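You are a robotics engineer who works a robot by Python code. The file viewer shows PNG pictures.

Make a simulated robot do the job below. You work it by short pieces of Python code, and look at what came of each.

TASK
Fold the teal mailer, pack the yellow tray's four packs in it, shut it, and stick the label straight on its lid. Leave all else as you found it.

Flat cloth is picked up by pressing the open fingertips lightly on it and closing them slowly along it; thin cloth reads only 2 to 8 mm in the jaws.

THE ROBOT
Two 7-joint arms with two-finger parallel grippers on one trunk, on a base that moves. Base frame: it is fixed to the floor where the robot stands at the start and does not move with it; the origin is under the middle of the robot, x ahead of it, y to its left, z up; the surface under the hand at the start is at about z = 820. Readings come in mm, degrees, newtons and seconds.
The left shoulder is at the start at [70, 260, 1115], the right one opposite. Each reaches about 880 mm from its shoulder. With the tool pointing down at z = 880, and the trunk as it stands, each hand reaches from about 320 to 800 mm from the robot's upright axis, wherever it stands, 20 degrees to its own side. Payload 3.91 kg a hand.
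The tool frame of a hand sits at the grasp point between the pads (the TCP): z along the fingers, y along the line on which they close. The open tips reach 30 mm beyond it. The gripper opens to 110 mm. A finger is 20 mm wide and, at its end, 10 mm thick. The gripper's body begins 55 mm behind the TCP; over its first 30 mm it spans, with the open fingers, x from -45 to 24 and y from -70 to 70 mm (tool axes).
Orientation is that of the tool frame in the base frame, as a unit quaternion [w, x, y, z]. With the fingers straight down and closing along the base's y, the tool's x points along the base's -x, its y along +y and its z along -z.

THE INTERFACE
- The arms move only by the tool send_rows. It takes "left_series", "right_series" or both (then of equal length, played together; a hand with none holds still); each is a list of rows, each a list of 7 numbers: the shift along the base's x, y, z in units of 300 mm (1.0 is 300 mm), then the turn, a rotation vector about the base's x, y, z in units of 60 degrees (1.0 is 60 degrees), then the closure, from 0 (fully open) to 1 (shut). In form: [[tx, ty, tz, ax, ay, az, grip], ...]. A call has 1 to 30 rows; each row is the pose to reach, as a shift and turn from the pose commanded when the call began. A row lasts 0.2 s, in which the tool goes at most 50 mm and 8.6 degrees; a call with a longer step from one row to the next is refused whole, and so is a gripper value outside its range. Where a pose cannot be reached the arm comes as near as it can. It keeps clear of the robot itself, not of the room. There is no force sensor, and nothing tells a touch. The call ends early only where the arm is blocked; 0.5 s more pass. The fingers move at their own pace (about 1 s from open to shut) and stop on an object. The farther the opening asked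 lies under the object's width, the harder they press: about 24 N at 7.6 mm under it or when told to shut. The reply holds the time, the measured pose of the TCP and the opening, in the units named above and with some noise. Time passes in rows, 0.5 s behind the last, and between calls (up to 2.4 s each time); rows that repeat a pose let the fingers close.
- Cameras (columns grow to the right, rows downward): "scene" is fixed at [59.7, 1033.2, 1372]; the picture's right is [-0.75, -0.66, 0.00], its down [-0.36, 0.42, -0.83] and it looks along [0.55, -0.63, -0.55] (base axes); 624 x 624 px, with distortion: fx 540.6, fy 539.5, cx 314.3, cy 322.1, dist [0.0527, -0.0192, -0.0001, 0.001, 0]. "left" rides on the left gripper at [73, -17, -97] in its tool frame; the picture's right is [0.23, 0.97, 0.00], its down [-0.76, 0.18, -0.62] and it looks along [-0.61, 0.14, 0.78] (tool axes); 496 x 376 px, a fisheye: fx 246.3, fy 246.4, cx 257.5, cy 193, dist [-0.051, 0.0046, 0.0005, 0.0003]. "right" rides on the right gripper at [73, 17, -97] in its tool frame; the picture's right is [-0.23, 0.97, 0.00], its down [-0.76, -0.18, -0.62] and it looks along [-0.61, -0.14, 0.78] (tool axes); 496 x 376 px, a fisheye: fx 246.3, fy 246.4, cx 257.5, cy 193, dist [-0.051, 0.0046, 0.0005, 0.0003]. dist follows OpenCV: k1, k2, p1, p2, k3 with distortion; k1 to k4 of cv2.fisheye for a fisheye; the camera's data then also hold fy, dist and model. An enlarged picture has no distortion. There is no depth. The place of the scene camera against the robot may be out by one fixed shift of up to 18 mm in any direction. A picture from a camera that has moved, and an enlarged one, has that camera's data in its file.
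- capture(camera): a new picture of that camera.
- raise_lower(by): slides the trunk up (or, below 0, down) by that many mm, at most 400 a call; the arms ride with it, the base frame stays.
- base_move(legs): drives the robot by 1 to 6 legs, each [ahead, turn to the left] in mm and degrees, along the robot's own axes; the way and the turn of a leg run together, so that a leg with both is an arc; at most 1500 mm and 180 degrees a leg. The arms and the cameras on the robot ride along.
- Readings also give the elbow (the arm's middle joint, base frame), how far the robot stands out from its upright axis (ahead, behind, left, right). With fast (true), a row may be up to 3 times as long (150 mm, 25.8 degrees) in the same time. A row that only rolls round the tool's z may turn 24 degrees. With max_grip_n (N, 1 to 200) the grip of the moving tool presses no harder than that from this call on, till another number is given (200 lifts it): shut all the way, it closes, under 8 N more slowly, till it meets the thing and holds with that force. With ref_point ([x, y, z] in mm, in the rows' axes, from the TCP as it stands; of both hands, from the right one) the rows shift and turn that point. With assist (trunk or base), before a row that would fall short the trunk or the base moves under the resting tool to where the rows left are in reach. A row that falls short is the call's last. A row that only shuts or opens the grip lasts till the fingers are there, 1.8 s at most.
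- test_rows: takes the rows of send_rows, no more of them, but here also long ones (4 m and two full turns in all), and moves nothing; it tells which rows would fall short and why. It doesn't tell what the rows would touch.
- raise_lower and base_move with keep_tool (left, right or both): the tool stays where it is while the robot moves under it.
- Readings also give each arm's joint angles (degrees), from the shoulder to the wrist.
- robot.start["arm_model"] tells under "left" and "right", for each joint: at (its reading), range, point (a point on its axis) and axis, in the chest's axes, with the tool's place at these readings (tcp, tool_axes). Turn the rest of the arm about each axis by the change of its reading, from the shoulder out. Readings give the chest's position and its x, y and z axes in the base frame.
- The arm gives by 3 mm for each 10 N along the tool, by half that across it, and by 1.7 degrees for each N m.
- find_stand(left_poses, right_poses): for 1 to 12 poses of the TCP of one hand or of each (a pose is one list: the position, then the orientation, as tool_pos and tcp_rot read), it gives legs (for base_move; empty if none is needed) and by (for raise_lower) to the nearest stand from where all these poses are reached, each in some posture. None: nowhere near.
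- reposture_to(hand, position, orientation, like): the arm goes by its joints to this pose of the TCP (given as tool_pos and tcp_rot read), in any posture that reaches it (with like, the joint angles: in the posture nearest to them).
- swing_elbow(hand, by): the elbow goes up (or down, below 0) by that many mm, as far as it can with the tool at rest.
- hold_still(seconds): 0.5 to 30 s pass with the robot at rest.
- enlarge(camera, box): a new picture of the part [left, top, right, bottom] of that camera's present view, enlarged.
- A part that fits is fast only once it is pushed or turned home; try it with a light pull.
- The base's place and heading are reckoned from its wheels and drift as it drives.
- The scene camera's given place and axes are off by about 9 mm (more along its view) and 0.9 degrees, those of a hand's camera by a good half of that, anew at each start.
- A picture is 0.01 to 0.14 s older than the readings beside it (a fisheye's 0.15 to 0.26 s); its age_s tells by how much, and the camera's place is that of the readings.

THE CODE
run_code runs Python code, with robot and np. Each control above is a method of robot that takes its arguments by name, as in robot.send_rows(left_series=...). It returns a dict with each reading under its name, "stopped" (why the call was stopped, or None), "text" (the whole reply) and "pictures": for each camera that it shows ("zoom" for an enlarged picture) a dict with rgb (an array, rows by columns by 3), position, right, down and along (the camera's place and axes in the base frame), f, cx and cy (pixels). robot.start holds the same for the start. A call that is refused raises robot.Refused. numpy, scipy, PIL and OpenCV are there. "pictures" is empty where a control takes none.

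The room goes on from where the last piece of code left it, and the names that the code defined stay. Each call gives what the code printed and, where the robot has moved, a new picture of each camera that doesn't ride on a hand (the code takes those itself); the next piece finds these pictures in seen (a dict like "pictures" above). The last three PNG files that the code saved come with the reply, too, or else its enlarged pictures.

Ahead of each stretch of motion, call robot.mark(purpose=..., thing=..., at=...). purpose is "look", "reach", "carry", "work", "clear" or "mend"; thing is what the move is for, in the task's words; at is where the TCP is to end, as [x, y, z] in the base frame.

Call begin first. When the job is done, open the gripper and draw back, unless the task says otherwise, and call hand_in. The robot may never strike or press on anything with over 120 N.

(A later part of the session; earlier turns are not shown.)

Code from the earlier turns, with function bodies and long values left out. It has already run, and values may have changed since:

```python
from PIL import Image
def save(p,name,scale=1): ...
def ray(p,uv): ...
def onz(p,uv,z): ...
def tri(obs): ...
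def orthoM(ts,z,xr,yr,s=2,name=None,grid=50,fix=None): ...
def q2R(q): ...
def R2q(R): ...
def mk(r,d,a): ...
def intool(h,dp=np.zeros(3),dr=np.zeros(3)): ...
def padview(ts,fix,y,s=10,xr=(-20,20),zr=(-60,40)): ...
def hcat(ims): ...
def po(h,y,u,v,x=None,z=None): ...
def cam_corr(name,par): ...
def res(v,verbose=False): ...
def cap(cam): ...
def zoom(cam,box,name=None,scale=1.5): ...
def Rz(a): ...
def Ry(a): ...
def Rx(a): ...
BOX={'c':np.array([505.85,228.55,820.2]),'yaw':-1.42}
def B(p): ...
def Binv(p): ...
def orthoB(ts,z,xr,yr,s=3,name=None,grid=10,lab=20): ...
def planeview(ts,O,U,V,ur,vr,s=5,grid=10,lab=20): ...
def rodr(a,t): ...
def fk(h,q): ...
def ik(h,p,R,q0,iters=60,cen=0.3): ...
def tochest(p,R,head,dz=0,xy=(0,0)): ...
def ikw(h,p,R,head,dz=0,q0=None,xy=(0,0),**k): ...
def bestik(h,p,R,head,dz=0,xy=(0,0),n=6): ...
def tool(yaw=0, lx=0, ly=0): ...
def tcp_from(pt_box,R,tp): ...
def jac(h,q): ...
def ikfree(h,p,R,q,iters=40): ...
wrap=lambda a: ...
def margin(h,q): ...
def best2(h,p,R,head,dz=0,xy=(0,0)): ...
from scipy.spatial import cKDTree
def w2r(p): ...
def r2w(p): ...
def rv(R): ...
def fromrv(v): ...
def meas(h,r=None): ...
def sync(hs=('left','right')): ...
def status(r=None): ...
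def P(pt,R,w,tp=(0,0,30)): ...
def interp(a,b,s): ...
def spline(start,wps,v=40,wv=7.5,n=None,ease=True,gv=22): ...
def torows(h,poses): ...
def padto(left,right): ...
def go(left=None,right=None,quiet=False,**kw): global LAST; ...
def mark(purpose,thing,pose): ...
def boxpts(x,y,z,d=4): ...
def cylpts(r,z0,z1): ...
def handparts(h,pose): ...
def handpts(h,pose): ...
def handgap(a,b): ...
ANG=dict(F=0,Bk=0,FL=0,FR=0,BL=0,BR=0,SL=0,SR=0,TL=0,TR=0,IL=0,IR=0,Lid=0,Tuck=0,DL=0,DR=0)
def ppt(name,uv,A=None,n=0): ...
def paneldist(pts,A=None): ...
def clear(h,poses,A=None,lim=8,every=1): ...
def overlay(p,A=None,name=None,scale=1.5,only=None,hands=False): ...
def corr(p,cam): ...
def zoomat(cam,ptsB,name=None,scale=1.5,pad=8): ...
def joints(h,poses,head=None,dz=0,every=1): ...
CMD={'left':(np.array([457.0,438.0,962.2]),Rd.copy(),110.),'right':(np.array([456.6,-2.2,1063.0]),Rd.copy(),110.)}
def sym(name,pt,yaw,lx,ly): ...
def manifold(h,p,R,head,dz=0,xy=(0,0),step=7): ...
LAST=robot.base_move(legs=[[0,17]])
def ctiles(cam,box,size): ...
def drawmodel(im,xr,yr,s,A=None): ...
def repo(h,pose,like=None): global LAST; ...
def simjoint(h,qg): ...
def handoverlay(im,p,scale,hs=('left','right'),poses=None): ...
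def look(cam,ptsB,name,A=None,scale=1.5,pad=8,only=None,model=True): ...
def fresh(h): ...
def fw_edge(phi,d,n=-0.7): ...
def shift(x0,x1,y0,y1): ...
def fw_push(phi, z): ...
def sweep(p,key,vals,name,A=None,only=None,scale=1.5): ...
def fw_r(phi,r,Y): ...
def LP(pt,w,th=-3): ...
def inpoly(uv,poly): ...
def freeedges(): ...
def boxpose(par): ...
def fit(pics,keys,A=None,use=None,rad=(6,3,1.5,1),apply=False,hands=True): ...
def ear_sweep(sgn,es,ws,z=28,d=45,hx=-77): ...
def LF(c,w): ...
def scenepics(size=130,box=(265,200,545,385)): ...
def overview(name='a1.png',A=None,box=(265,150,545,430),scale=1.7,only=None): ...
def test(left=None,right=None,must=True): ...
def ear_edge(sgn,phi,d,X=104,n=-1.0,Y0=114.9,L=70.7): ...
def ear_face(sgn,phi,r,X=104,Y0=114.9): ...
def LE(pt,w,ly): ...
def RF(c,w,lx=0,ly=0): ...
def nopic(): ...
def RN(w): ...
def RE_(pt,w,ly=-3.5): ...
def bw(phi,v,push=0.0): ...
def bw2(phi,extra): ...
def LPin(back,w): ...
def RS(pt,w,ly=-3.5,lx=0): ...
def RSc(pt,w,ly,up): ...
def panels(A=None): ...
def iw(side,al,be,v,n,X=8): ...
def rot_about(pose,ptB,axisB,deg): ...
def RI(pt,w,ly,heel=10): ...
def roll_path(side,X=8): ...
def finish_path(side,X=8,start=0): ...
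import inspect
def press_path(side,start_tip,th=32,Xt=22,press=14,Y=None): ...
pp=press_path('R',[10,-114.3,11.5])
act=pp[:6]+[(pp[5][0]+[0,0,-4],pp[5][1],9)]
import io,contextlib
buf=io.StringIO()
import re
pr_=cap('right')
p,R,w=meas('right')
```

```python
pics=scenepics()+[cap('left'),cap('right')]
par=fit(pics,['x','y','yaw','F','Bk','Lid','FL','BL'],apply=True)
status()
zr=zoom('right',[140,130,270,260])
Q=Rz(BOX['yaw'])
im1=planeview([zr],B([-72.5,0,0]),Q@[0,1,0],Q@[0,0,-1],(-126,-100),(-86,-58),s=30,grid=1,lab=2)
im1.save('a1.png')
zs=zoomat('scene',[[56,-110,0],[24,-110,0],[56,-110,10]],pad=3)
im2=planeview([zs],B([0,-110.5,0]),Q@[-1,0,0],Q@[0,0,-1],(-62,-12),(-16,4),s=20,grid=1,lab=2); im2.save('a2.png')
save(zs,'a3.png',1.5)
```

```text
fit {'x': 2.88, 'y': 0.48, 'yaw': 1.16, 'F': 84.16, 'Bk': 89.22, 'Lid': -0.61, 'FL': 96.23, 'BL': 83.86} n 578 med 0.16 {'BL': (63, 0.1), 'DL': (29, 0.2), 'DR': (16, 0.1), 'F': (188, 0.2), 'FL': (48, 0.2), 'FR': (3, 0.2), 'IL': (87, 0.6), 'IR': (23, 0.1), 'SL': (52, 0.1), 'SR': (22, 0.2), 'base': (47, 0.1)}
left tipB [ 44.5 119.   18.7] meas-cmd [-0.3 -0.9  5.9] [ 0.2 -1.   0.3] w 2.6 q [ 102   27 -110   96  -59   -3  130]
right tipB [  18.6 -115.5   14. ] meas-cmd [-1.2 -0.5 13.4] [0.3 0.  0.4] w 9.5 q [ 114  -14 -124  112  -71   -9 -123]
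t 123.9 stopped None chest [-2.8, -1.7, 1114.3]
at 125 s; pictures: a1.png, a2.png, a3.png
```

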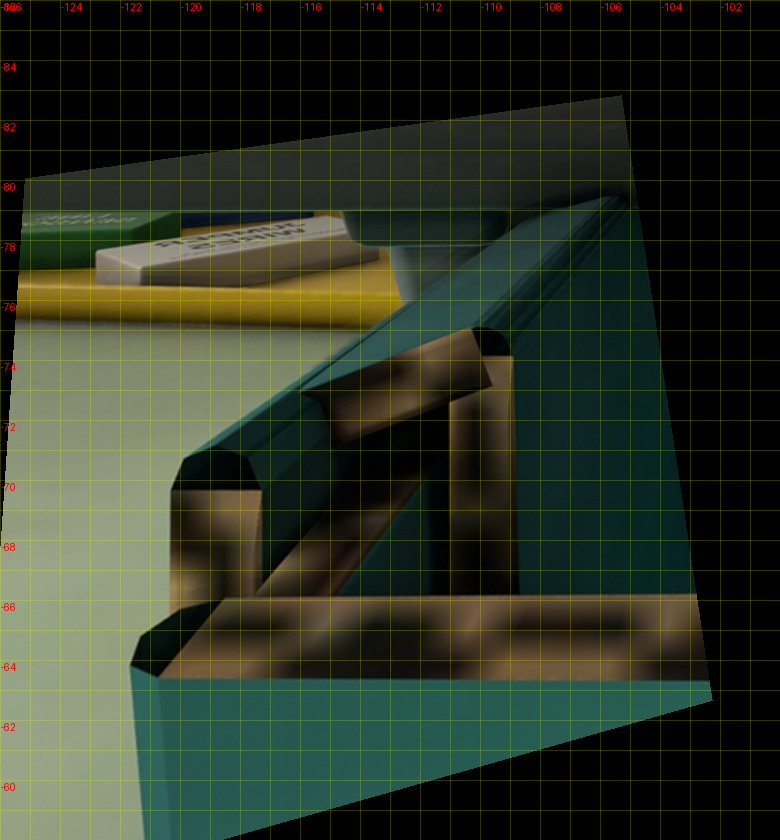

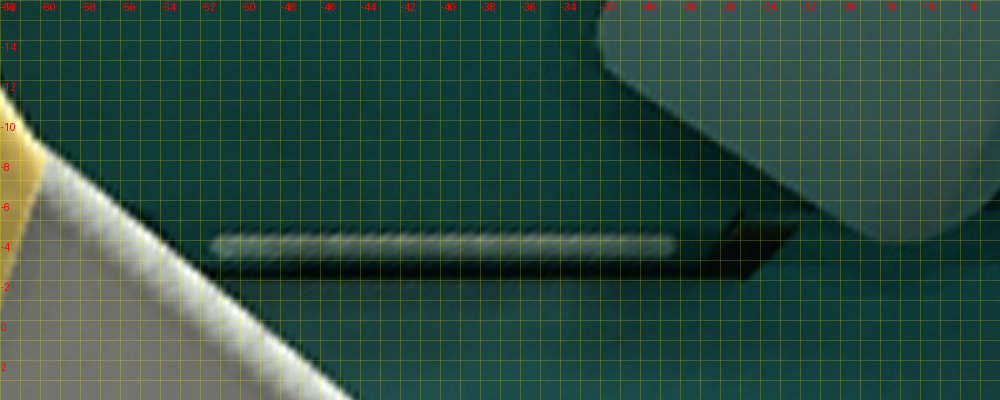

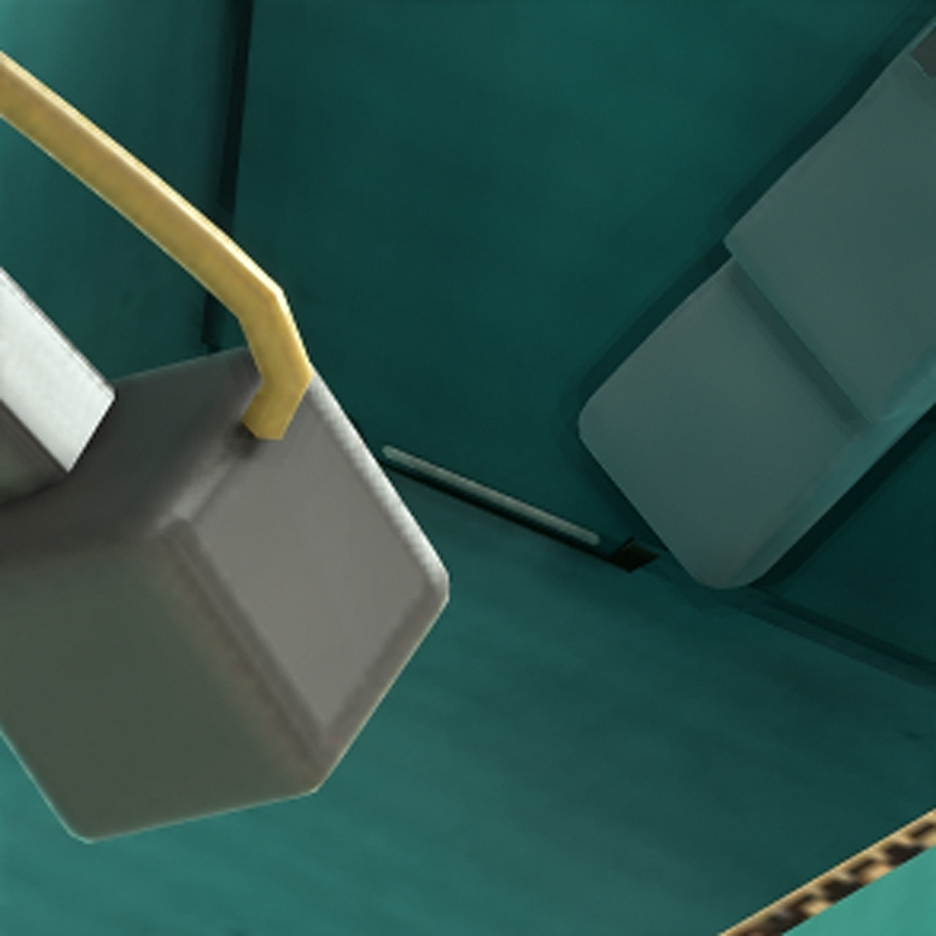

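```python
def tabview(name='a1.png',side='R'):
    Q=Rz(BOX['yaw'])
    zs=zoomat('scene',[[56,-110,0],[24,-110,0],[56,-110,10]],pad=3)
    im2=planeview([zs],B([0,-110.5,0]),Q@[-1,0,0],Q@[0,0,-1],(-62,-12),(-16,4),s=20,grid=2,lab=2); im2.save(name)
c=CMD['right']; p1=(c[0]+Rz(BOX['yaw'])@[0,0.4,0],c[1],13.5)
go(right=[p1,p1,p1])
tabview('a1.png')
zr=zoom('right',[140,130,270,260]); Q=Rz(BOX['yaw'])
planeview([zr],B([-72.5,0,0]),Q@[0,1,0],Q@[0,0,-1],(-126,-100),(-86,-58),s=30,grid=2,lab=2).save('a2.png')
p,R,w=meas('right'); print(Binv(p+R@[24,0,-55]))
zl=zoomat('left',[[56,-110,0],[-56,-110,0],[56,-110,70]],'a3.png')
```

```text
left tipB [ 44.5 119.1  18.7] meas-cmd [-0.3 -0.8  5.9] [ 0.2 -1.   0.3] w 2.6 q [ 102   27 -110   96  -59   -3  130]
right tipB [  18.1 -113.8   10.5] meas-cmd [-1.2  0.6 10.1] [0.8 1.1 0.2] w 13.6 q [ 114  -14 -124  112  -70   -9 -124]
t 126.8 stopped None chest [-2.7, -0.8, 1114.0]
[ -46.07 -113.51   71.09]
at 127 s; pictures: scene, a1.png, a2.png, a3.png
```

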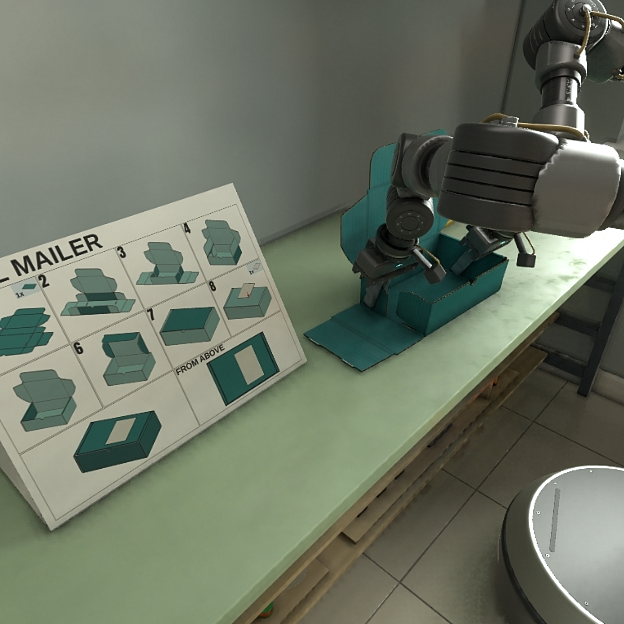

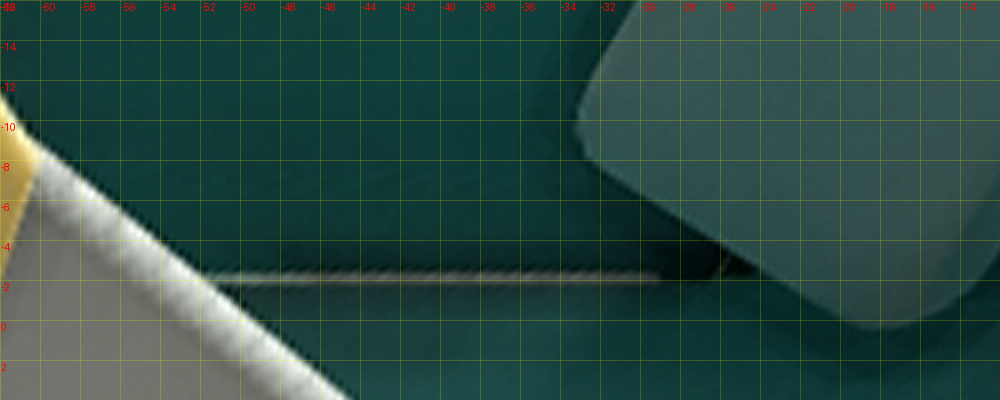

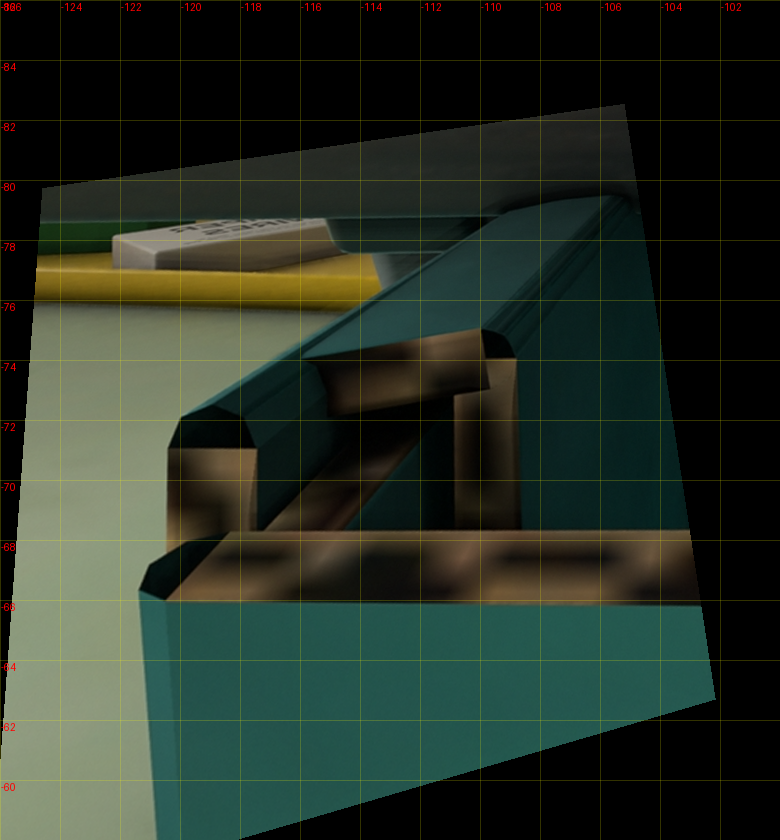

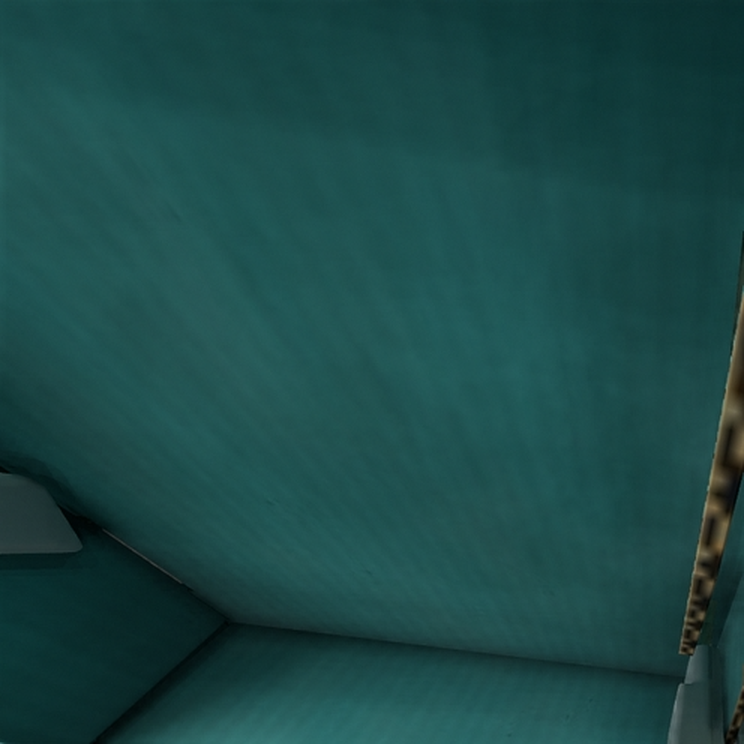

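```python
ps_=cap('scene')
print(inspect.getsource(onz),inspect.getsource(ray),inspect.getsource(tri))
z=zoom('scene',[200,160,420,380],'a1.png',1.5)
c0=onz(ps_,[307,364],820.2); c1=onz(ps_,[52,529],820.2); print(c0,c1)
par=fit(scenepics()+[cap('left')],['x','y','yaw','F','Bk','Lid','FL','BL','SL','bL'])
```

```text
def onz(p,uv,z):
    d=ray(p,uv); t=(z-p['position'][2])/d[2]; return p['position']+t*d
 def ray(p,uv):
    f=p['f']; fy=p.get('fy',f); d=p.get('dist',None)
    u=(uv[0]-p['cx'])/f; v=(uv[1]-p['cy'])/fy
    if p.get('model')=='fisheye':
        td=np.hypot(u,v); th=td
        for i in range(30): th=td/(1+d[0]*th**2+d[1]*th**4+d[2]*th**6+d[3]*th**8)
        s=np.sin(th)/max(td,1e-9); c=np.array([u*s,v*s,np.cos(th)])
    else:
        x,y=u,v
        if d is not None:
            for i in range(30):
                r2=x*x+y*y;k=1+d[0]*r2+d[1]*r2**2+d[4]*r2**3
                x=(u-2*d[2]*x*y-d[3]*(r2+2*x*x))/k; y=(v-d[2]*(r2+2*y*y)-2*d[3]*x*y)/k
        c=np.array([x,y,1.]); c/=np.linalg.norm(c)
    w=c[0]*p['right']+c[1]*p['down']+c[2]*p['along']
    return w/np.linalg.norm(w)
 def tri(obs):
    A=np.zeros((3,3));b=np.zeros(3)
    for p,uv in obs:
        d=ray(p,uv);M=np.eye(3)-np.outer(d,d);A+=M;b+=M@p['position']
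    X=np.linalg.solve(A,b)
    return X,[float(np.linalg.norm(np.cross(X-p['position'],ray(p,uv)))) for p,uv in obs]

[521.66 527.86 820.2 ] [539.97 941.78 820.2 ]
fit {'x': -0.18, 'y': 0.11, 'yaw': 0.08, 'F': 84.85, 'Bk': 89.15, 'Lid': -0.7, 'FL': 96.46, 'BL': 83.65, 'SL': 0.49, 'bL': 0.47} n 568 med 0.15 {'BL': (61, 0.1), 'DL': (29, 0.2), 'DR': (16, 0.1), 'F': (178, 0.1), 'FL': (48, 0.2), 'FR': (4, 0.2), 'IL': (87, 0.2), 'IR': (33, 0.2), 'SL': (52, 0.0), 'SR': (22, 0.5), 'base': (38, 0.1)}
at 127 s; pictures: a1.png
```

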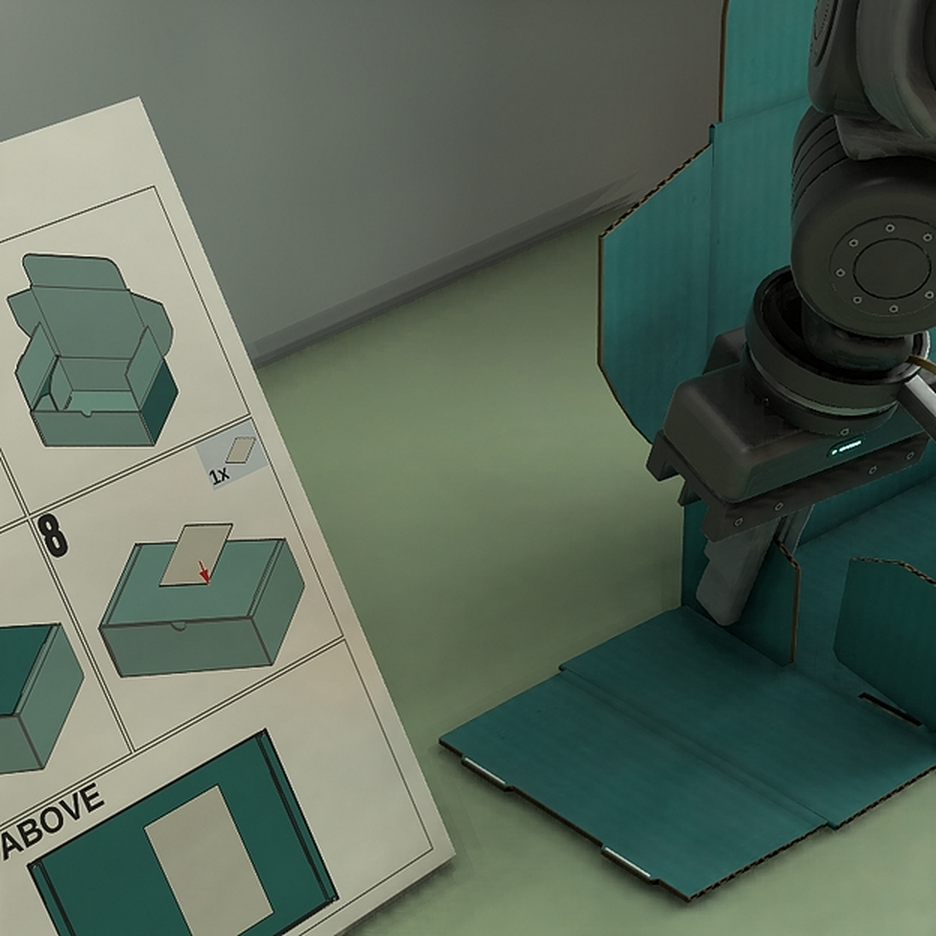

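```python
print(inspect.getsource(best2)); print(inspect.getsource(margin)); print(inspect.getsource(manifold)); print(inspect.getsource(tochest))
print(robot.start['arm_model']['left'])
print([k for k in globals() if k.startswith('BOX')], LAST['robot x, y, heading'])
nopic()
```

```text
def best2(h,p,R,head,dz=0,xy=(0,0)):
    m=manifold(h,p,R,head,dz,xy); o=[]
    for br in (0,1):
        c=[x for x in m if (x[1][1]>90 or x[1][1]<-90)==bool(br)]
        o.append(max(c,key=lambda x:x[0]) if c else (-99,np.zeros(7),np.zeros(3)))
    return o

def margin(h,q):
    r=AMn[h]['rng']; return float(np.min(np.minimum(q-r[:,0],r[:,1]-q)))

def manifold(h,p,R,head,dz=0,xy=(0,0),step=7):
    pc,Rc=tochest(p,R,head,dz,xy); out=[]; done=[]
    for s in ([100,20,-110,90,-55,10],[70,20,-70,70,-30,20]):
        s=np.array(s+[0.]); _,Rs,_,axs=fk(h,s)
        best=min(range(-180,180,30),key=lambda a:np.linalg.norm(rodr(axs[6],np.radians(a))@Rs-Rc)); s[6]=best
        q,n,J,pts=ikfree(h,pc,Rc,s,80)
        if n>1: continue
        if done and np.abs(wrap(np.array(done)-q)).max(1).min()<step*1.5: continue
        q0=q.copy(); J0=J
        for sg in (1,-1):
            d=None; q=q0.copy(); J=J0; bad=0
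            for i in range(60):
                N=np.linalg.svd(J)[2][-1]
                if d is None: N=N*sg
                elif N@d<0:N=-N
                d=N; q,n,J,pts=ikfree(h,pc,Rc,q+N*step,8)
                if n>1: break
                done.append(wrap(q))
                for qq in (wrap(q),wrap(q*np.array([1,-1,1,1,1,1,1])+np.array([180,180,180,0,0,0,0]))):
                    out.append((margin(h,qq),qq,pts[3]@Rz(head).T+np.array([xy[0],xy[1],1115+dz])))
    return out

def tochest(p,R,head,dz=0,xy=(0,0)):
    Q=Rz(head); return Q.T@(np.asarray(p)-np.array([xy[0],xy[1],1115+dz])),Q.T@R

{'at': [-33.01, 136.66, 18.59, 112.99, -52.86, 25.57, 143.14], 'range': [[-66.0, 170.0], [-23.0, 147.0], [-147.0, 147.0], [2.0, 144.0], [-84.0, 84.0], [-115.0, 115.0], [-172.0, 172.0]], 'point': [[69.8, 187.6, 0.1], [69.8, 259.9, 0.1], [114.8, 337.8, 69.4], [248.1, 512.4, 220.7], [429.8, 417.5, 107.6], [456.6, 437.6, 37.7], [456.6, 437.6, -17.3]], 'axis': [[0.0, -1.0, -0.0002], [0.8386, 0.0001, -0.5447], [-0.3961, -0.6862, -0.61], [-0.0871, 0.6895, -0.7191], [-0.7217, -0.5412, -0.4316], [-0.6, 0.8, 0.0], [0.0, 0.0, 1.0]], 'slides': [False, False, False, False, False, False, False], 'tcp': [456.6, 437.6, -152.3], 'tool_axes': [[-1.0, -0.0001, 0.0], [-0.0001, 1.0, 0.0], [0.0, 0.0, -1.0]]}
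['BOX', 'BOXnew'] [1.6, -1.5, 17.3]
at 127 s; pictures: none.png
```

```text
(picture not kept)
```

```python
def lidpt(u,Y,v,phi,hinge=(79,72)):
    a=np.radians(phi); d=np.array([-np.cos(a),0,np.sin(a)]); n=np.array([-np.sin(a),0,-np.cos(a)])
    return np.array([hinge[0],Y,hinge[1]])+u*d+v*n
def flapgrasp(s,th,phi,lean=12,u=108,v=45,w=0,hinge=(79,72)):
    # hand on the dust flap: built with the lid upright and the flap at 90, then turned about the crease and the lid hinge
    ps=P([hinge[0]-v,s*107,hinge[1]+u],tool(0,-lean,0),w)
    ps=rot_about(ps,[hinge[0],s*107,0],[0,0,s],th-90)
    return rot_about(ps,[hinge[0],0,hinge[1]],[0,-1,0],90-phi)
BOXs=dict(c=BOX['c'].copy(),yaw=BOX['yaw'])
def keyposes():
    return [('left','lift0',P([0,250,15],tool(0,0,28),0)),('left','roll',P([0,115,20],tool(0,0,0),0)),('left','press',P([22,115,12],tool(0,-32,0),0)),
            ('right','anch',P([18,-115,12],tool(0,-32,0),0)),
            ('left','fl0',flapgrasp(1,0,90)),('left','fl95',flapgrasp(1,95,90)),('left','fl45',flapgrasp(1,95,43)),
            ('right','fl0',flapgrasp(-1,0,90)),('right','fl95',flapgrasp(-1,95,90)),('right','fl45',flapgrasp(-1,95,43)),
            ('right','pack0',P([0,30,10],tool(0,0,0),0)),('right','pack90',P([0,30,10],tool(90,0,0),0))]
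for c,yaw in (((481,160),-6),((495,170),5),((505,165),14),((540,175),17)):
    BOX['c']=np.array([*c,820.2]); BOX['yaw']=yaw; print(c,yaw)
    print('  ',[(h[0]+n,int(o[0][0]),int(o[0][1][6])) for h,n,ps in keyposes() for o in [best2(h,ps[0],ps[1],17.3)]])
BOX.update(c=BOXs['c'].copy(),yaw=BOXs['yaw']); nopic()
```

```text
(481, 160) -6
   [('llift0', 21, 108), ('lroll', 22, 148), ('lpress', 21, 150), ('ranch', 13, -118), ('lfl0', 15, 29), ('lfl95', 17, 154), ('lfl45', 0, -167), ('rfl0', 25, 107), ('rfl95', 24, -143), ('rfl45', -11, -80), ('rpack0', 14, -157), ('rpack90', 14, 112)]
(495, 170) 5
   [('llift0', 26, 128), ('lroll', 15, 156), ('lpress', 6, 165), ('ranch', 16, -138), ('lfl0', 18, 44), ('lfl95', 9, 162), ('lfl45', 0, -108), ('rfl0', 25, 87), ('rfl95', 14, -157), ('rfl45', -6, -85), ('rpack0', 9, -162), ('rpack90', 12, 99)]
(505, 165) 14
   [('llift0', 30, 141), ('lroll', 7, 164), ('lpress', 3, -168), ('ranch', 15, -156), ('lfl0', 21, 59), ('lfl95', 2, 169), ('lfl45', 2, 56), ('rfl0', 23, 70), ('rfl95', 6, -165), ('rfl45', -3, 89), ('rpack0', 6, -163), ('rpack90', 12, 91)]
(540, 175) 17
   [('llift0', 29, 142), ('lroll', 8, 161), ('lpress', 2, -169), ('ranch', 5, -166), ('lfl0', 17, 53), ('lfl95', 4, 167), ('lfl45', 5, -108), ('rfl0', 18, 58), ('rfl95', 3, 168), ('rfl45', 5, -108), ('rpack0', 8, 163), ('rpack90', 10, 77)]
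at 127 s; pictures: none.png
```

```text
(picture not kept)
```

```python
def flapgrasp(s,th,phi,lean=12,u=108,v=45,w=0,hinge=(79,72),yaw=180):
    ps=P([hinge[0]-v,s*107,hinge[1]+u],tool(yaw,-lean,0),w)
    ps=rot_about(ps,[hinge[0],s*107,0],[0,0,s],th-90)
    return rot_about(ps,[hinge[0],0,hinge[1]],[0,-1,0],90-phi)
for c,yaw in (((481,160),-6),((500,170),-2),((520,180),0),((540,175),8)):
    BOX['c']=np.array([*c,820.2]); BOX['yaw']=yaw
    for dz in (0,120):
      K=[(h,n,flapgrasp(s,th,phi,lean)) for h,s in (('left',1),('right',-1)) for n,th,phi,lean in (('0',0,90,10),('95',95,90,10),('43',95,43,10),('Y50',95,50,30))]
      print(c,yaw,dz,[(h[0]+n,int(o[0][0]),int(o[1][0]),int(o[0][1][6])) for h,n,ps in K for o in [best2(h,ps[0],ps[1],17.3,dz)]])
BOX.update(c=BOXs['c'].copy(),yaw=BOXs['yaw']); nopic()
```

```text
(481, 160) -6 0 [('l0', 14, -30, -150), ('l95', 24, -20, -25), ('l43', 2, -8, -5), ('lY50', 1, -4, -76), ('r0', 25, -3, -72), ('r95', 24, -21, 35), ('r43', -9, -83, 97), ('rY50', -14, -38, 106)]
(481, 160) -6 120 [('l0', 21, -26, -144), ('l95', 26, -18, -23), ('l43', 11, -14, -81), ('lY50', 12, -21, 18), ('r0', 26, -4, -74), ('r95', 23, -21, 39), ('r43', -9, -39, 122), ('rY50', -2, -44, 134)]
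(500, 170) -2 0 [('l0', 13, -30, -149), ('l95', 23, -20, -24), ('l43', 4, -10, 9), ('lY50', 3, -5, -166), ('r0', 24, -7, -83), ('r95', 22, -22, 25), ('r43', -5, -78, 91), ('rY50', -13, -30, 104)]
(500, 170) -2 120 [('l0', 20, -26, -143), ('l95', 25, -18, -23), ('l43', 13, -12, -90), ('lY50', 14, -20, 11), ('r0', 27, -7, -82), ('r95', 22, -21, 29), ('r43', -8, -33, 120), ('rY50', -1, -37, 133)]
(520, 180) 0 0 [('l0', 5, -32, -151), ('l95', 23, -21, -26), ('l43', 7, -9, 8), ('lY50', 6, -6, -144), ('r0', 24, -10, -89), ('r95', 22, -23, 19), ('r43', -4, -74, 85), ('rY50', -12, -28, 105)]
(520, 180) 0 120 [('l0', 16, -29, -145), ('l95', 24, -19, -24), ('l43', 16, -13, -98), ('lY50', 14, -20, 17), ('r0', 25, -9, -88), ('r95', 23, -22, 22), ('r43', -7, -32, 120), ('rY50', 0, -33, 134)]
(540, 175) 8 0 [('l0', 10, -31, -143), ('l95', 20, -23, -20), ('l43', 9, -20, 40), ('lY50', 8, -12, -95), ('r0', 21, -16, -107), ('r95', 20, -23, 4), ('r43', 1, -67, 77), ('rY50', -10, -22, -82)]
(540, 175) 8 120 [('l0', 19, -26, -136), ('l95', 23, -21, -17), ('l43', 18, -24, -72), ('lY50', 19, -18, -21), ('r0', 24, -13, -105), ('r95', 22, -21, 7), ('r43', 3, -27, -79), ('rY50', 6, -28, 134)]
at 127 s; pictures: none.png
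```

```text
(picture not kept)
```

```python
d=ray(ps_,[233,184]); e1=np.array([540-521.7,941.8-527.9,0]); e1/=np.linalg.norm(e1)
t=((c0-ps_['position'])@e1)/(d@e1); ctop=ps_['position']+t*d; print('card top',ctop)
CARD=np.array([c0+(ctop-c0)*a+e1*b for a in np.linspace(0,1,60) for b in np.linspace(0,400,80)]+[ctop+(np.array([722,519,820.])-ctop)*a for a in np.linspace(0,1,60)])
CT=cKDTree(CARD)
def cardgap(h,poses): return round(min(CT.query(handpts(h,p))[0].min() for p in poses),1)
BOXT=dict(c=np.array([490,170,820.2]),yaw=-3.0)
def inbox(bx,f):
    s=dict(c=BOX['c'].copy(),yaw=BOX['yaw']); BOX.update(bx)
    try: return f()
    finally: BOX.update(s)
L0=inbox(BOXT,lambda:P([0,252,14],tool(0,0,28),0)); print('card',cardgap('left',[L0]))
# left hand: open, slide off the ear, go out to wait above the flap's edge
cl=CMD['left']; ax=-cl[1][:,2]; ml=meas('left')
w1=(ml[0],cl[1],20.); w2=(ml[0]+ax*25+Rz(BOX['yaw'])@[-3,1,0],cl[1],24.); w3=(ml[0]+ax*72+Rz(BOX['yaw'])@[-6,3,0],cl[1],24.)
wait=inbox(BOXT,lambda:P([0,272,78],tool(0,0,28),0))
wm=P([5,175,100],tool(0,-8,10),12)
Lp=[w1,w1]+spline(w1,[w2,w3,wm,wait],v=38)
clear('left',Lp[3:],{'BL':82,'Bk':85},lim=10); print('card',cardgap('left',Lp),len(Lp))
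cr=CMD['right']; dn=Rz(BOX['yaw'])@[0.8,0,-4]
Rp=[(cr[0]+dn,cr[1],cr[2])]*2+[(cr[0]+dn*0+Rz(BOX['yaw'])@[-1,0,f],cr[1],cr[2]) for f in (0,5,10,14)]
test(left=Lp,right=Rp); print(min(handgap(a,cr) for a in Lp)); nopic()
```

```text
card top [ 672.71  521.18 1081.49]
card 26.9
left near: {}
card 44.0 10
TEST: every row is in reach
122.96306302526742
at 127 s; pictures: scene, none.png
```

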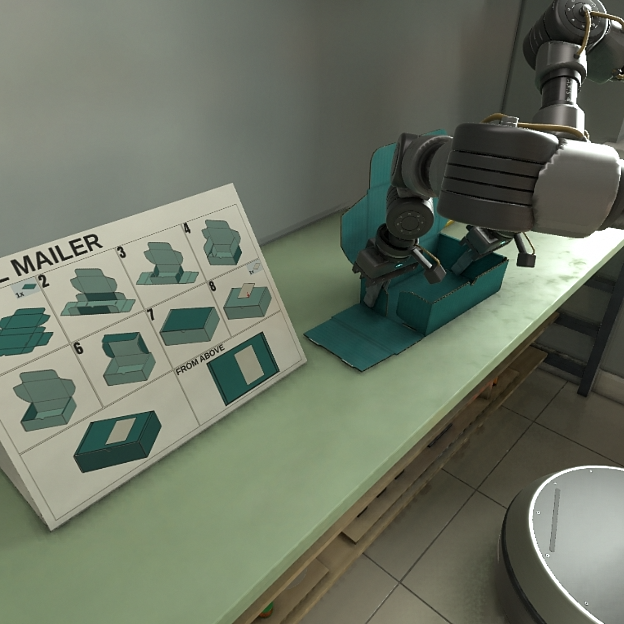

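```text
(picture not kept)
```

```python
Rp=[(cr[0]+dn,cr[1],cr[2])]*4+[(cr[0]+Rz(BOX['yaw'])@[-f*0.15,0,f],cr[1],cr[2]) for f in (0,5,10,14)]
mark('reach','left side wall of the mailer',wait)
go(left=Lp,right=Rp)
pics=scenepics()+[cap('left'),cap('right')]
par=fit(pics,['x','y','yaw','F','Bk','Lid','FL','BL','SL','bL'],apply=True,rad=(12,6,3,1.5,1))
tabview('a1.png')
zr=zoom('right',[140,130,270,260]); Q=Rz(BOX['yaw'])
planeview([zr],B([-72.5,0,0]),Q@[0,1,0],Q@[0,0,-1],(-126,-100),(-86,-58),s=30,grid=2,lab=2).save('a2.png')
z=zoomat('scene',[[-90,-130,0],[90,130,0],[90,-130,150],[-90,200,0]],'a3.png')
```

```text
left tipB [ -2.5 221.5  77.5] meas-cmd [-0.9 -2.2 -0.5] [-0.1  0.2  0.1] w 0.1 q [ 106   30 -118   61  -72   49  104]
right tipB [  17.3 -114.6   14.7] meas-cmd [-0.3  0.2  0.1] [ 0.   0.1 -0.1] w 13.6 q [ 114  -15 -124  112  -72   -9 -122]
t 130.0 stopped None chest [-0.4, -0.3, 1115.9]
fit {'x': -0.17, 'y': 1.09, 'yaw': 0.49, 'F': 85.34, 'Bk': 84.19, 'Lid': 1.44, 'FL': 96.56, 'BL': 82.13, 'SL': 1.04, 'bL': -0.17} n 745 med 0.2 {'BL': (89, 0.1), 'BR': (7, 0.2), 'DL': (11, 0.6), 'DR': (46, 0.2), 'F': (189, 0.2), 'FL': (76, 0.2), 'FR': (6, 0.1), 'IL': (104, 0.2), 'IR': (66, 0.3), 'SL': (52, 0.2), 'SR': (29, 0.4), 'Tuck': (1, 1.9), 'base': (69, 0.3)}
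at 130 s; pictures: scene, a1.png, a2.png, a3.png
```

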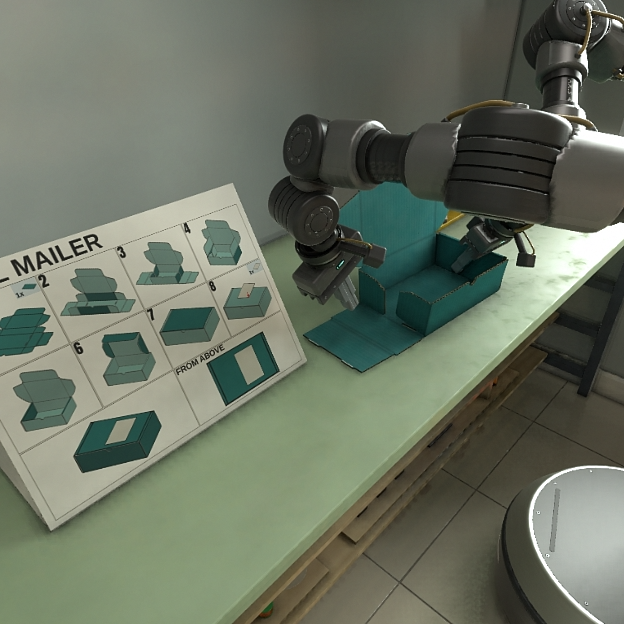

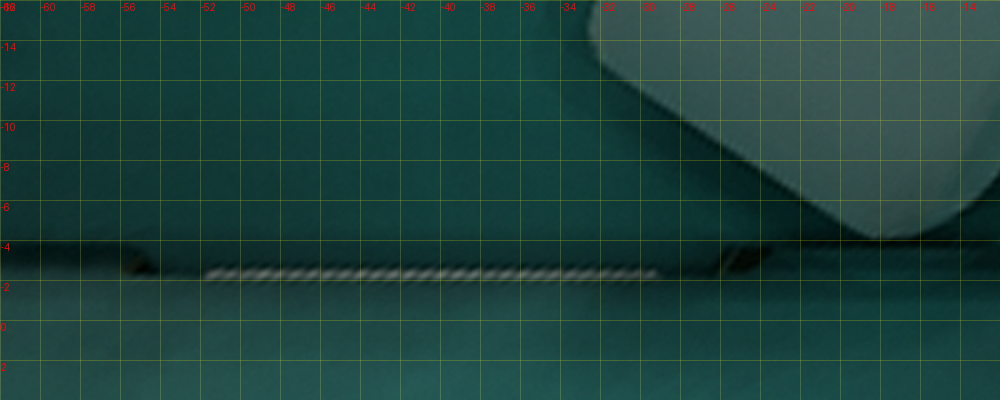

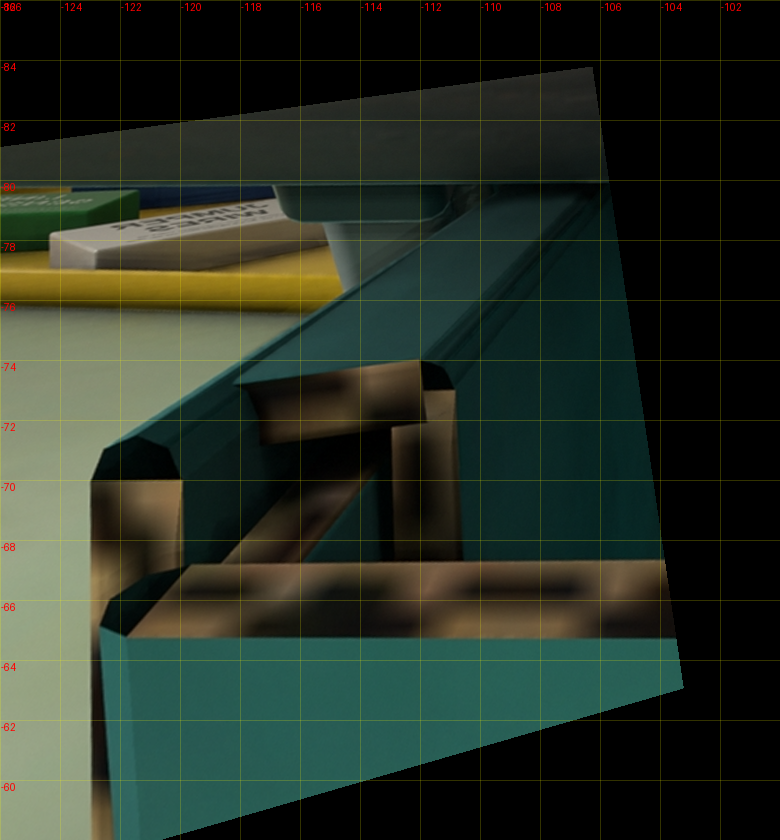

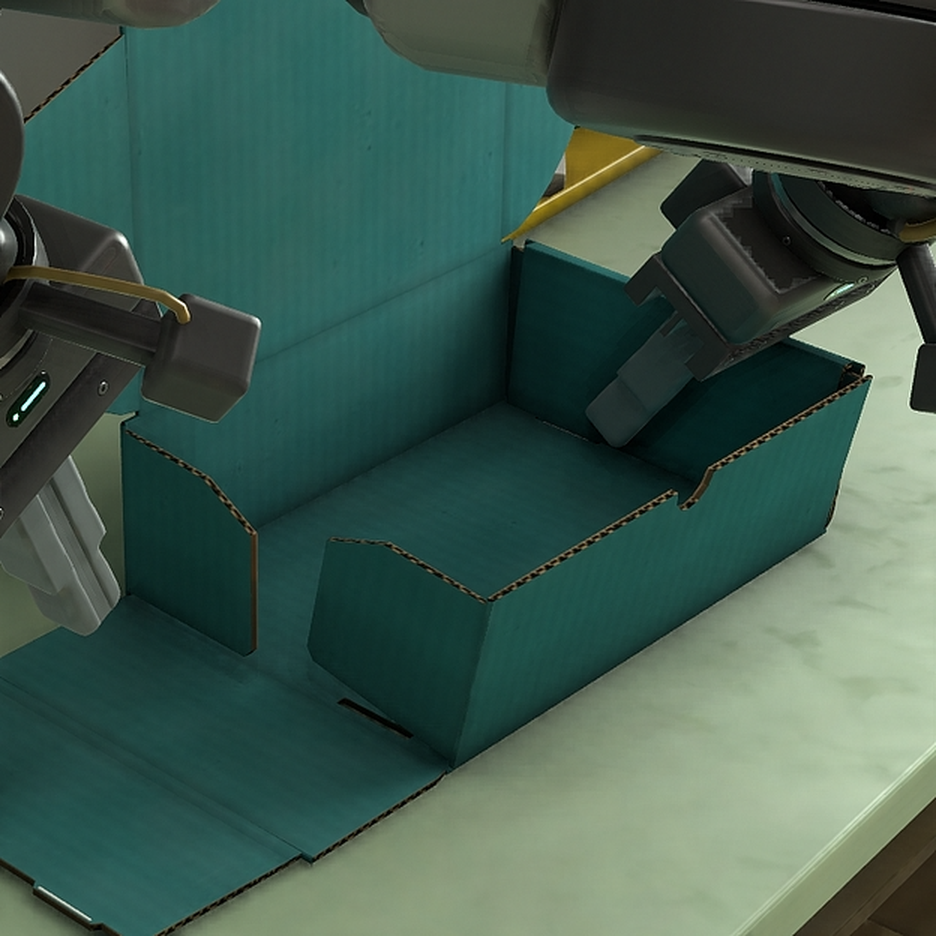

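```python
def carry(pose,b0,b1,roll=0,lift=0):
    # the pose, riding with the box from place b0 to place b1, the box tipped about its right bottom edge
    Q0,Q1=Rz(b0['yaw']),Rz(b1['yaw']); e=np.array([0,-119.5,0]); M=Q1@Rx(roll)@Q0.T
    return (b1['c']+Q1@e+M@(pose[0]-b0['c']-Q0@e)+[0,0,lift],M@pose[1],pose[2])
def HL(Y,z,lam,w=0,X=2): return P([X,Y,z],tool(0,0,lam),w,(0,-(w/2+10),30))   # heel of the left hand's inner finger
b0=dict(c=BOX['c'].copy(),yaw=BOX['yaw']); cr=CMD['right']
g0=(cr[0]+Rz(BOX['yaw'])@[0,-0.2,0],cr[1],0.)
mid=dict(c=b0['c']*0.75+BOXT['c']*0.25,yaw=b0['yaw']*0.75+BOXT['yaw']*0.25)
Rp=[g0,g0]+spline(g0,[carry(g0,b0,mid,3.5,1.0),carry(g0,b0,BOXT,6,0.5)],v=14,wv=2.5)
Lend=inbox(BOXT,lambda:HL(264,22,28))
Lp=[CMD['left']]*(len(Rp)-1)+spline(CMD['left'],[inbox(BOXT,lambda:HL(277,48,28)),Lend],v=18)
print(len(Rp),len(Lp),cardgap('left',Lp)); test(left=Lp,right=Rp)
mark('carry','mailer: tip it so that its left flap can be taken',Rp[-1])
go(left=Lp,right=Rp,max_grip_n=200)
RANCH=carry(g0,b0,BOXT,0,0)
BOX.update(c=BOXT['c'].copy(),yaw=BOXT['yaw'])
pics=scenepics(box=(265,200,560,385))+[cap('left'),cap('right')]
_f=fit
z=zoomat('scene',[[-90,-130,0],[90,130,0],[90,-130,150],[-90,290,0]],'a3.png')
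save(pics[-2],'a1.png',2)
```

```text
8 12 15.7
TEST: every row is in reach
left tipB [  1.4 223.6  17.3] meas-cmd [-0.9  0.1  0. ] [-0.1  0.3  0. ] w 0.1 q [  99   30 -117   59  -68   46  103]
right tipB [  37.  -164.5   15. ] meas-cmd [ 0.2  1.4 -0.3] [-0.1  0.1 -0.2] w 9.0 q [ 115   -5 -126  124  -69  -22 -121]
t 133.0 stopped None chest [-0.1, -0.2, 1115.8]
at 133 s; pictures: scene, a3.png, a1.png
```

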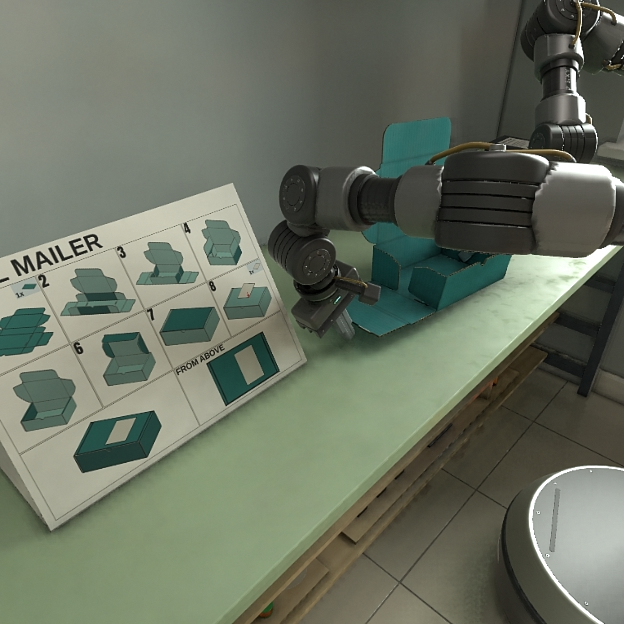

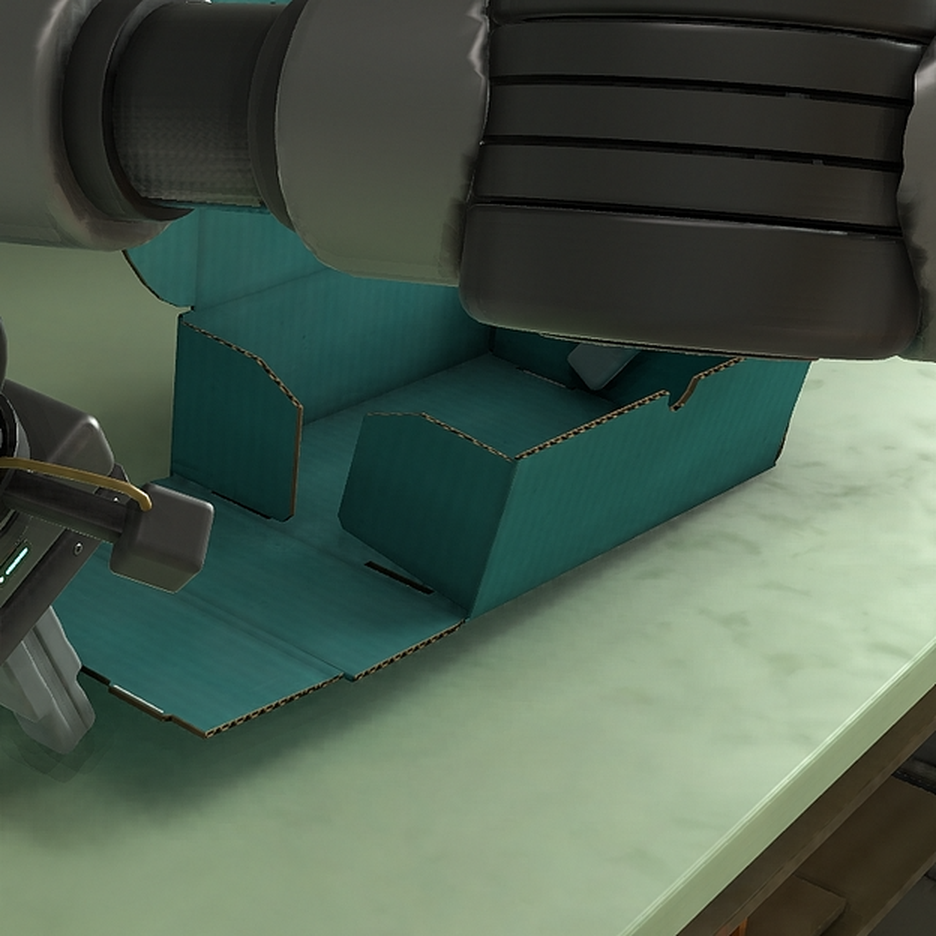

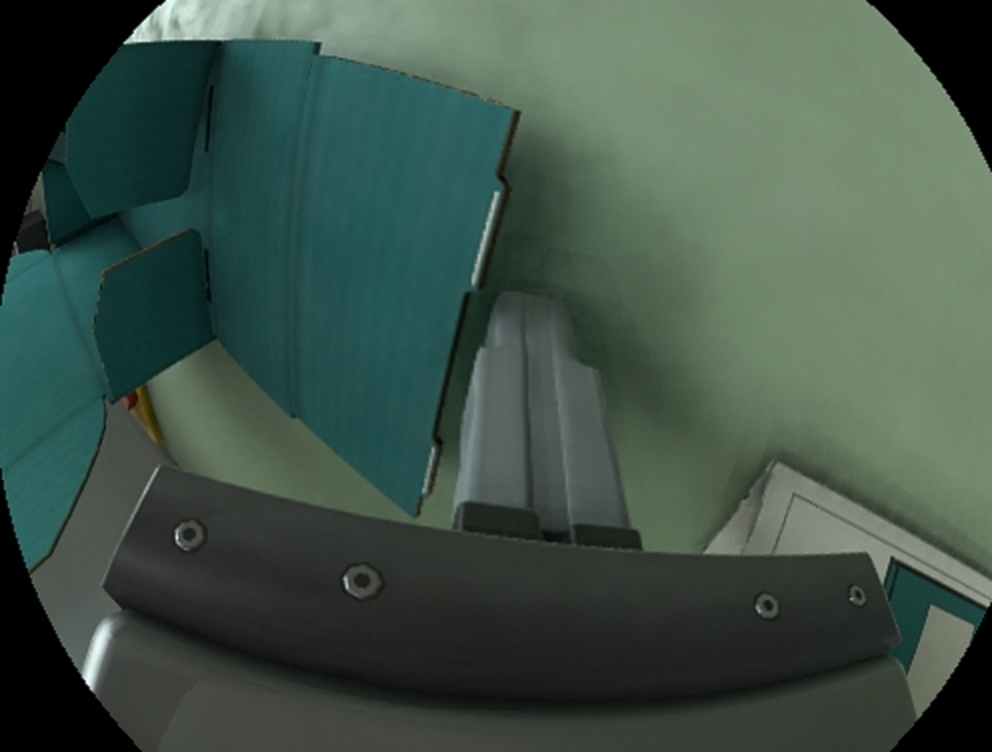

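```python
par=fit(pics,['x','y','z','yaw','roll','pitch','F','Bk','Lid','FL','BL','SL','bL'],A={'roll':5.5,'z':12,'SL':0},rad=(10,6,3,1.5,1))
c_,R_=boxpose(par); Aq={k:par[k] for k in ANG}
for X in (-10,10): print('edge',Binv(c_+R_@ppt('IL',(X,68.3),Aq,-1.5)).round(1))
print('pivot',Binv(c_+R_@[0,-119.5,0]).round(1))
print(np.round(Binv(meas('left')[0]+meas('left')[1]@[0,-10,30]),1))
# 2D quasi-static model of the side flap
from scipy.optimize import minimize
def chain(t):
    a=np.radians(np.cumsum(t)); p=[np.array([118,1.5])]
    for L,x in zip((71.2,6.5,68.3),a): p.append(p[-1]+L*np.array([np.cos(x),np.sin(x)]))
    return p,a
def simflap(path,t0,kd=1.0,mu=0.45,sub=6):
    k=np.array([1,kd,kd])*7.8; t=np.array(t0,float); tp=np.zeros(3); out=[]; prev=None; N=0
    def contact(t,h):
        p,a=chain(t); e=np.array([np.cos(a[2]),np.sin(a[2])]); n=np.array([e[1],-e[0]]); E=p[3]+1.5*n
        l=np.radians(h[2]); ax=np.array([np.sin(l),np.cos(l)]); nb=np.array([-ax[1],ax[0]]); H=h[:2]
        d=(E-H)@ax; v=(H-p[2])@e
        if e@nb<0 and d>0: return -(E-H)@nb,d,'edge'
        if v<68.3: return 1.5-(H-p[2])@n,v,'face'
        return -(E-H)@nb if d>0 else -np.linalg.norm(E-H),d,'off'
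    for h0,h1 in zip(path,path[1:]):
        for s in range(1,sub+1):
            h=np.array(h0)+(np.array(h1)-np.array(h0))*s/sub
            def U(x):
                pen,c,m=contact(x,h); u=0.5*(k*(x-tp)**2).sum()*np.pi/180+10*max(pen,0)**2+50*min(x[0],0)**2+50*max(x[0]-91,0)**2
                if prev and prev[1]==m: u+=mu*N*np.sqrt((c-prev[0])**2+0.01)
                return u
            t=minimize(U,t,method='Nelder-Mead',options=dict(xatol=0.01,fatol=1e-4,initial_simplex=np.vstack([t,t+np.eye(3)*1.5]))).x
            pen,c,m=contact(t,h); N=20*max(pen,0); prev=(c,m); tp=np.maximum(tp,0.56*t-9)
        out.append((int(t[0]),int(t[1]+t[2]),m[0],int(c),round(N,1)))
    return out
def heel(a,b,lam,d=15):
    l=np.radians(lam)
    if a+b<90-lam: E=iw('L',a,b,68.3,-1.5)[1:]; return [*(E-d*np.array([np.sin(l),np.cos(l)])),lam]
    return [*iw('L',a,b,68.3-d,-1.5)[1:],lam]
path=[heel(*x) for x in ((8,8,28),(13,13,28),(19,19,28),(26,25,27),(34,31,26),(43,37,25),(53,42,24),(63,46,23),(73,50,22),(83,53,21),(90.5,57,20))]
print(np.round(path,1).tolist())
for kd,mu in ((1,0.45),(1.5,0.45),(0.7,0.45),(1,0.8),(1,0.25)): print(kd,mu,simflap(path,[8,4,4],kd,mu))
nopic()
```

```text
fit {'x': 3.04, 'y': 1.03, 'z': 12.42, 'yaw': -2.04, 'roll': 5.68, 'pitch': 0.07, 'F': 84.88, 'Bk': 85.12, 'Lid': -0.57, 'FL': 95.66, 'BL': 82.26, 'SL': -0.2, 'bL': 1.33} n 586 med 0.14 {'BL': (79, 0.1), 'BR': (2, 0.7), 'DL': (29, 0.1), 'DR': (12, 1.4), 'F': (139, 0.1), 'FL': (88, 0.1), 'FR': (1, 0.5), 'IL': (74, 0.2), 'IR': (12, 0.3), 'SL': (62, 0.1), 'SR': (16, 0.5), 'base': (72, 0.1)}
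edge [  2.4 263.8  39.7]
edge [ 22.4 263.1  39.7]
pivot [  -1.2 -117.8    0.6]
[  1.  264.1  22.1]
[[253.9, 16.9, 28.0], [248.5, 35.0, 28.0], [238.7, 55.4, 28.0], [224.4, 75.5, 27.0], [205.1, 93.9, 26.0], [183.9, 108.0, 25.0], [159.5, 117.8, 24.0], [134.8, 122.3, 23.0], [110.1, 121.5, 22.0], [87.2, 116.4, 21.0], [70.1, 108.3, 20.0]]
1 0.45 [(12, 13, 'e', 14, np.float64(0.7)), (19, 18, 'e', 15, np.float64(0.9)), (26, 23, 'e', 15, np.float64(1.3)), (35, 27, 'e', 16, np.float64(1.5)), (46, 28, 'f', 50, np.float64(2.1)), (56, 33, 'f', 50, np.float64(2.3)), (66, 38, 'f', 50, np.float64(2.5)), (75, 44, 'f', 50, np.float64(2.7)), (84, 50, 'f', 52, np.float64(2.8)), (88, 59, 'f', 55, np.float64(3.0))]
1.5 0.45 [(14, 9, 'e', 15, np.float64(0.8)), (22, 13, 'e', 16, np.float64(1.0)), (30, 15, 'e', 17, np.float64(1.3)), (40, 18, 'e', 18, np.float64(1.5)), (51, 18, 'f', 48, np.float64(2.1)), (62, 21, 'f', 47, np.float64(2.4)), (72, 24, 'f', 46, np.float64(2.9)), (83, 27, 'f', 45, np.float64(3.4)), (91, 36, 'f', 46, np.float64(4.1)), (91, 55, 'f', 52, np.float64(4.5))]
0.7 0.45 [(11, 16, 'e', 14, np.float64(0.6)), (16, 23, 'e', 13, np.float64(0.8)), (23, 29, 'e', 13, np.float64(1.1)), (31, 36, 'f', 55, np.float64(1.6)), (40, 42, 'f', 55, np.float64(1.7)), (48, 49, 'f', 56, np.float64(1.8)), (52, 62, 'f', 63, np.float64(1.9)), (6, 61, 'o', 0, 0), (22, 101, 'o', 0, 0), (27, 112, 'o', 0, 0)]
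1 0.8 [(13, 12, 'e', 14, np.float64(0.6)), (19, 18, 'e', 15, np.float64(0.9)), (26, 23, 'e', 15, np.float64(1.3)), (35, 28, 'e', 15, np.float64(1.6)), (46, 29, 'f', 51, np.float64(2.1)), (56, 34, 'f', 50, np.float64(2.4)), (65, 39, 'f', 50, np.float64(2.6)), (75, 44, 'f', 50, np.float64(2.7)), (84, 48, 'f', 51, np.float64(2.8)), (91, 55, 'f', 52, np.float64(2.9))]
1 0.25 [(12, 13, 'e', 14, np.float64(0.8)), (19, 18, 'e', 15, np.float64(1.0)), (27, 22, 'e', 15, np.float64(1.2)), (36, 26, 'e', 16, np.float64(1.4)), (47, 27, 'f', 50, np.float64(2.0)), (57, 32, 'f', 49, np.float64(2.3)), (66, 37, 'f', 50, np.float64(2.5)), (74, 46, 'f', 51, np.float64(2.8)), (78, 60, 'f', 57, np.float64(2.9)), (77, 73, 'o', 3, np.float64(10.5))]
at 133 s; pictures: none.png
```

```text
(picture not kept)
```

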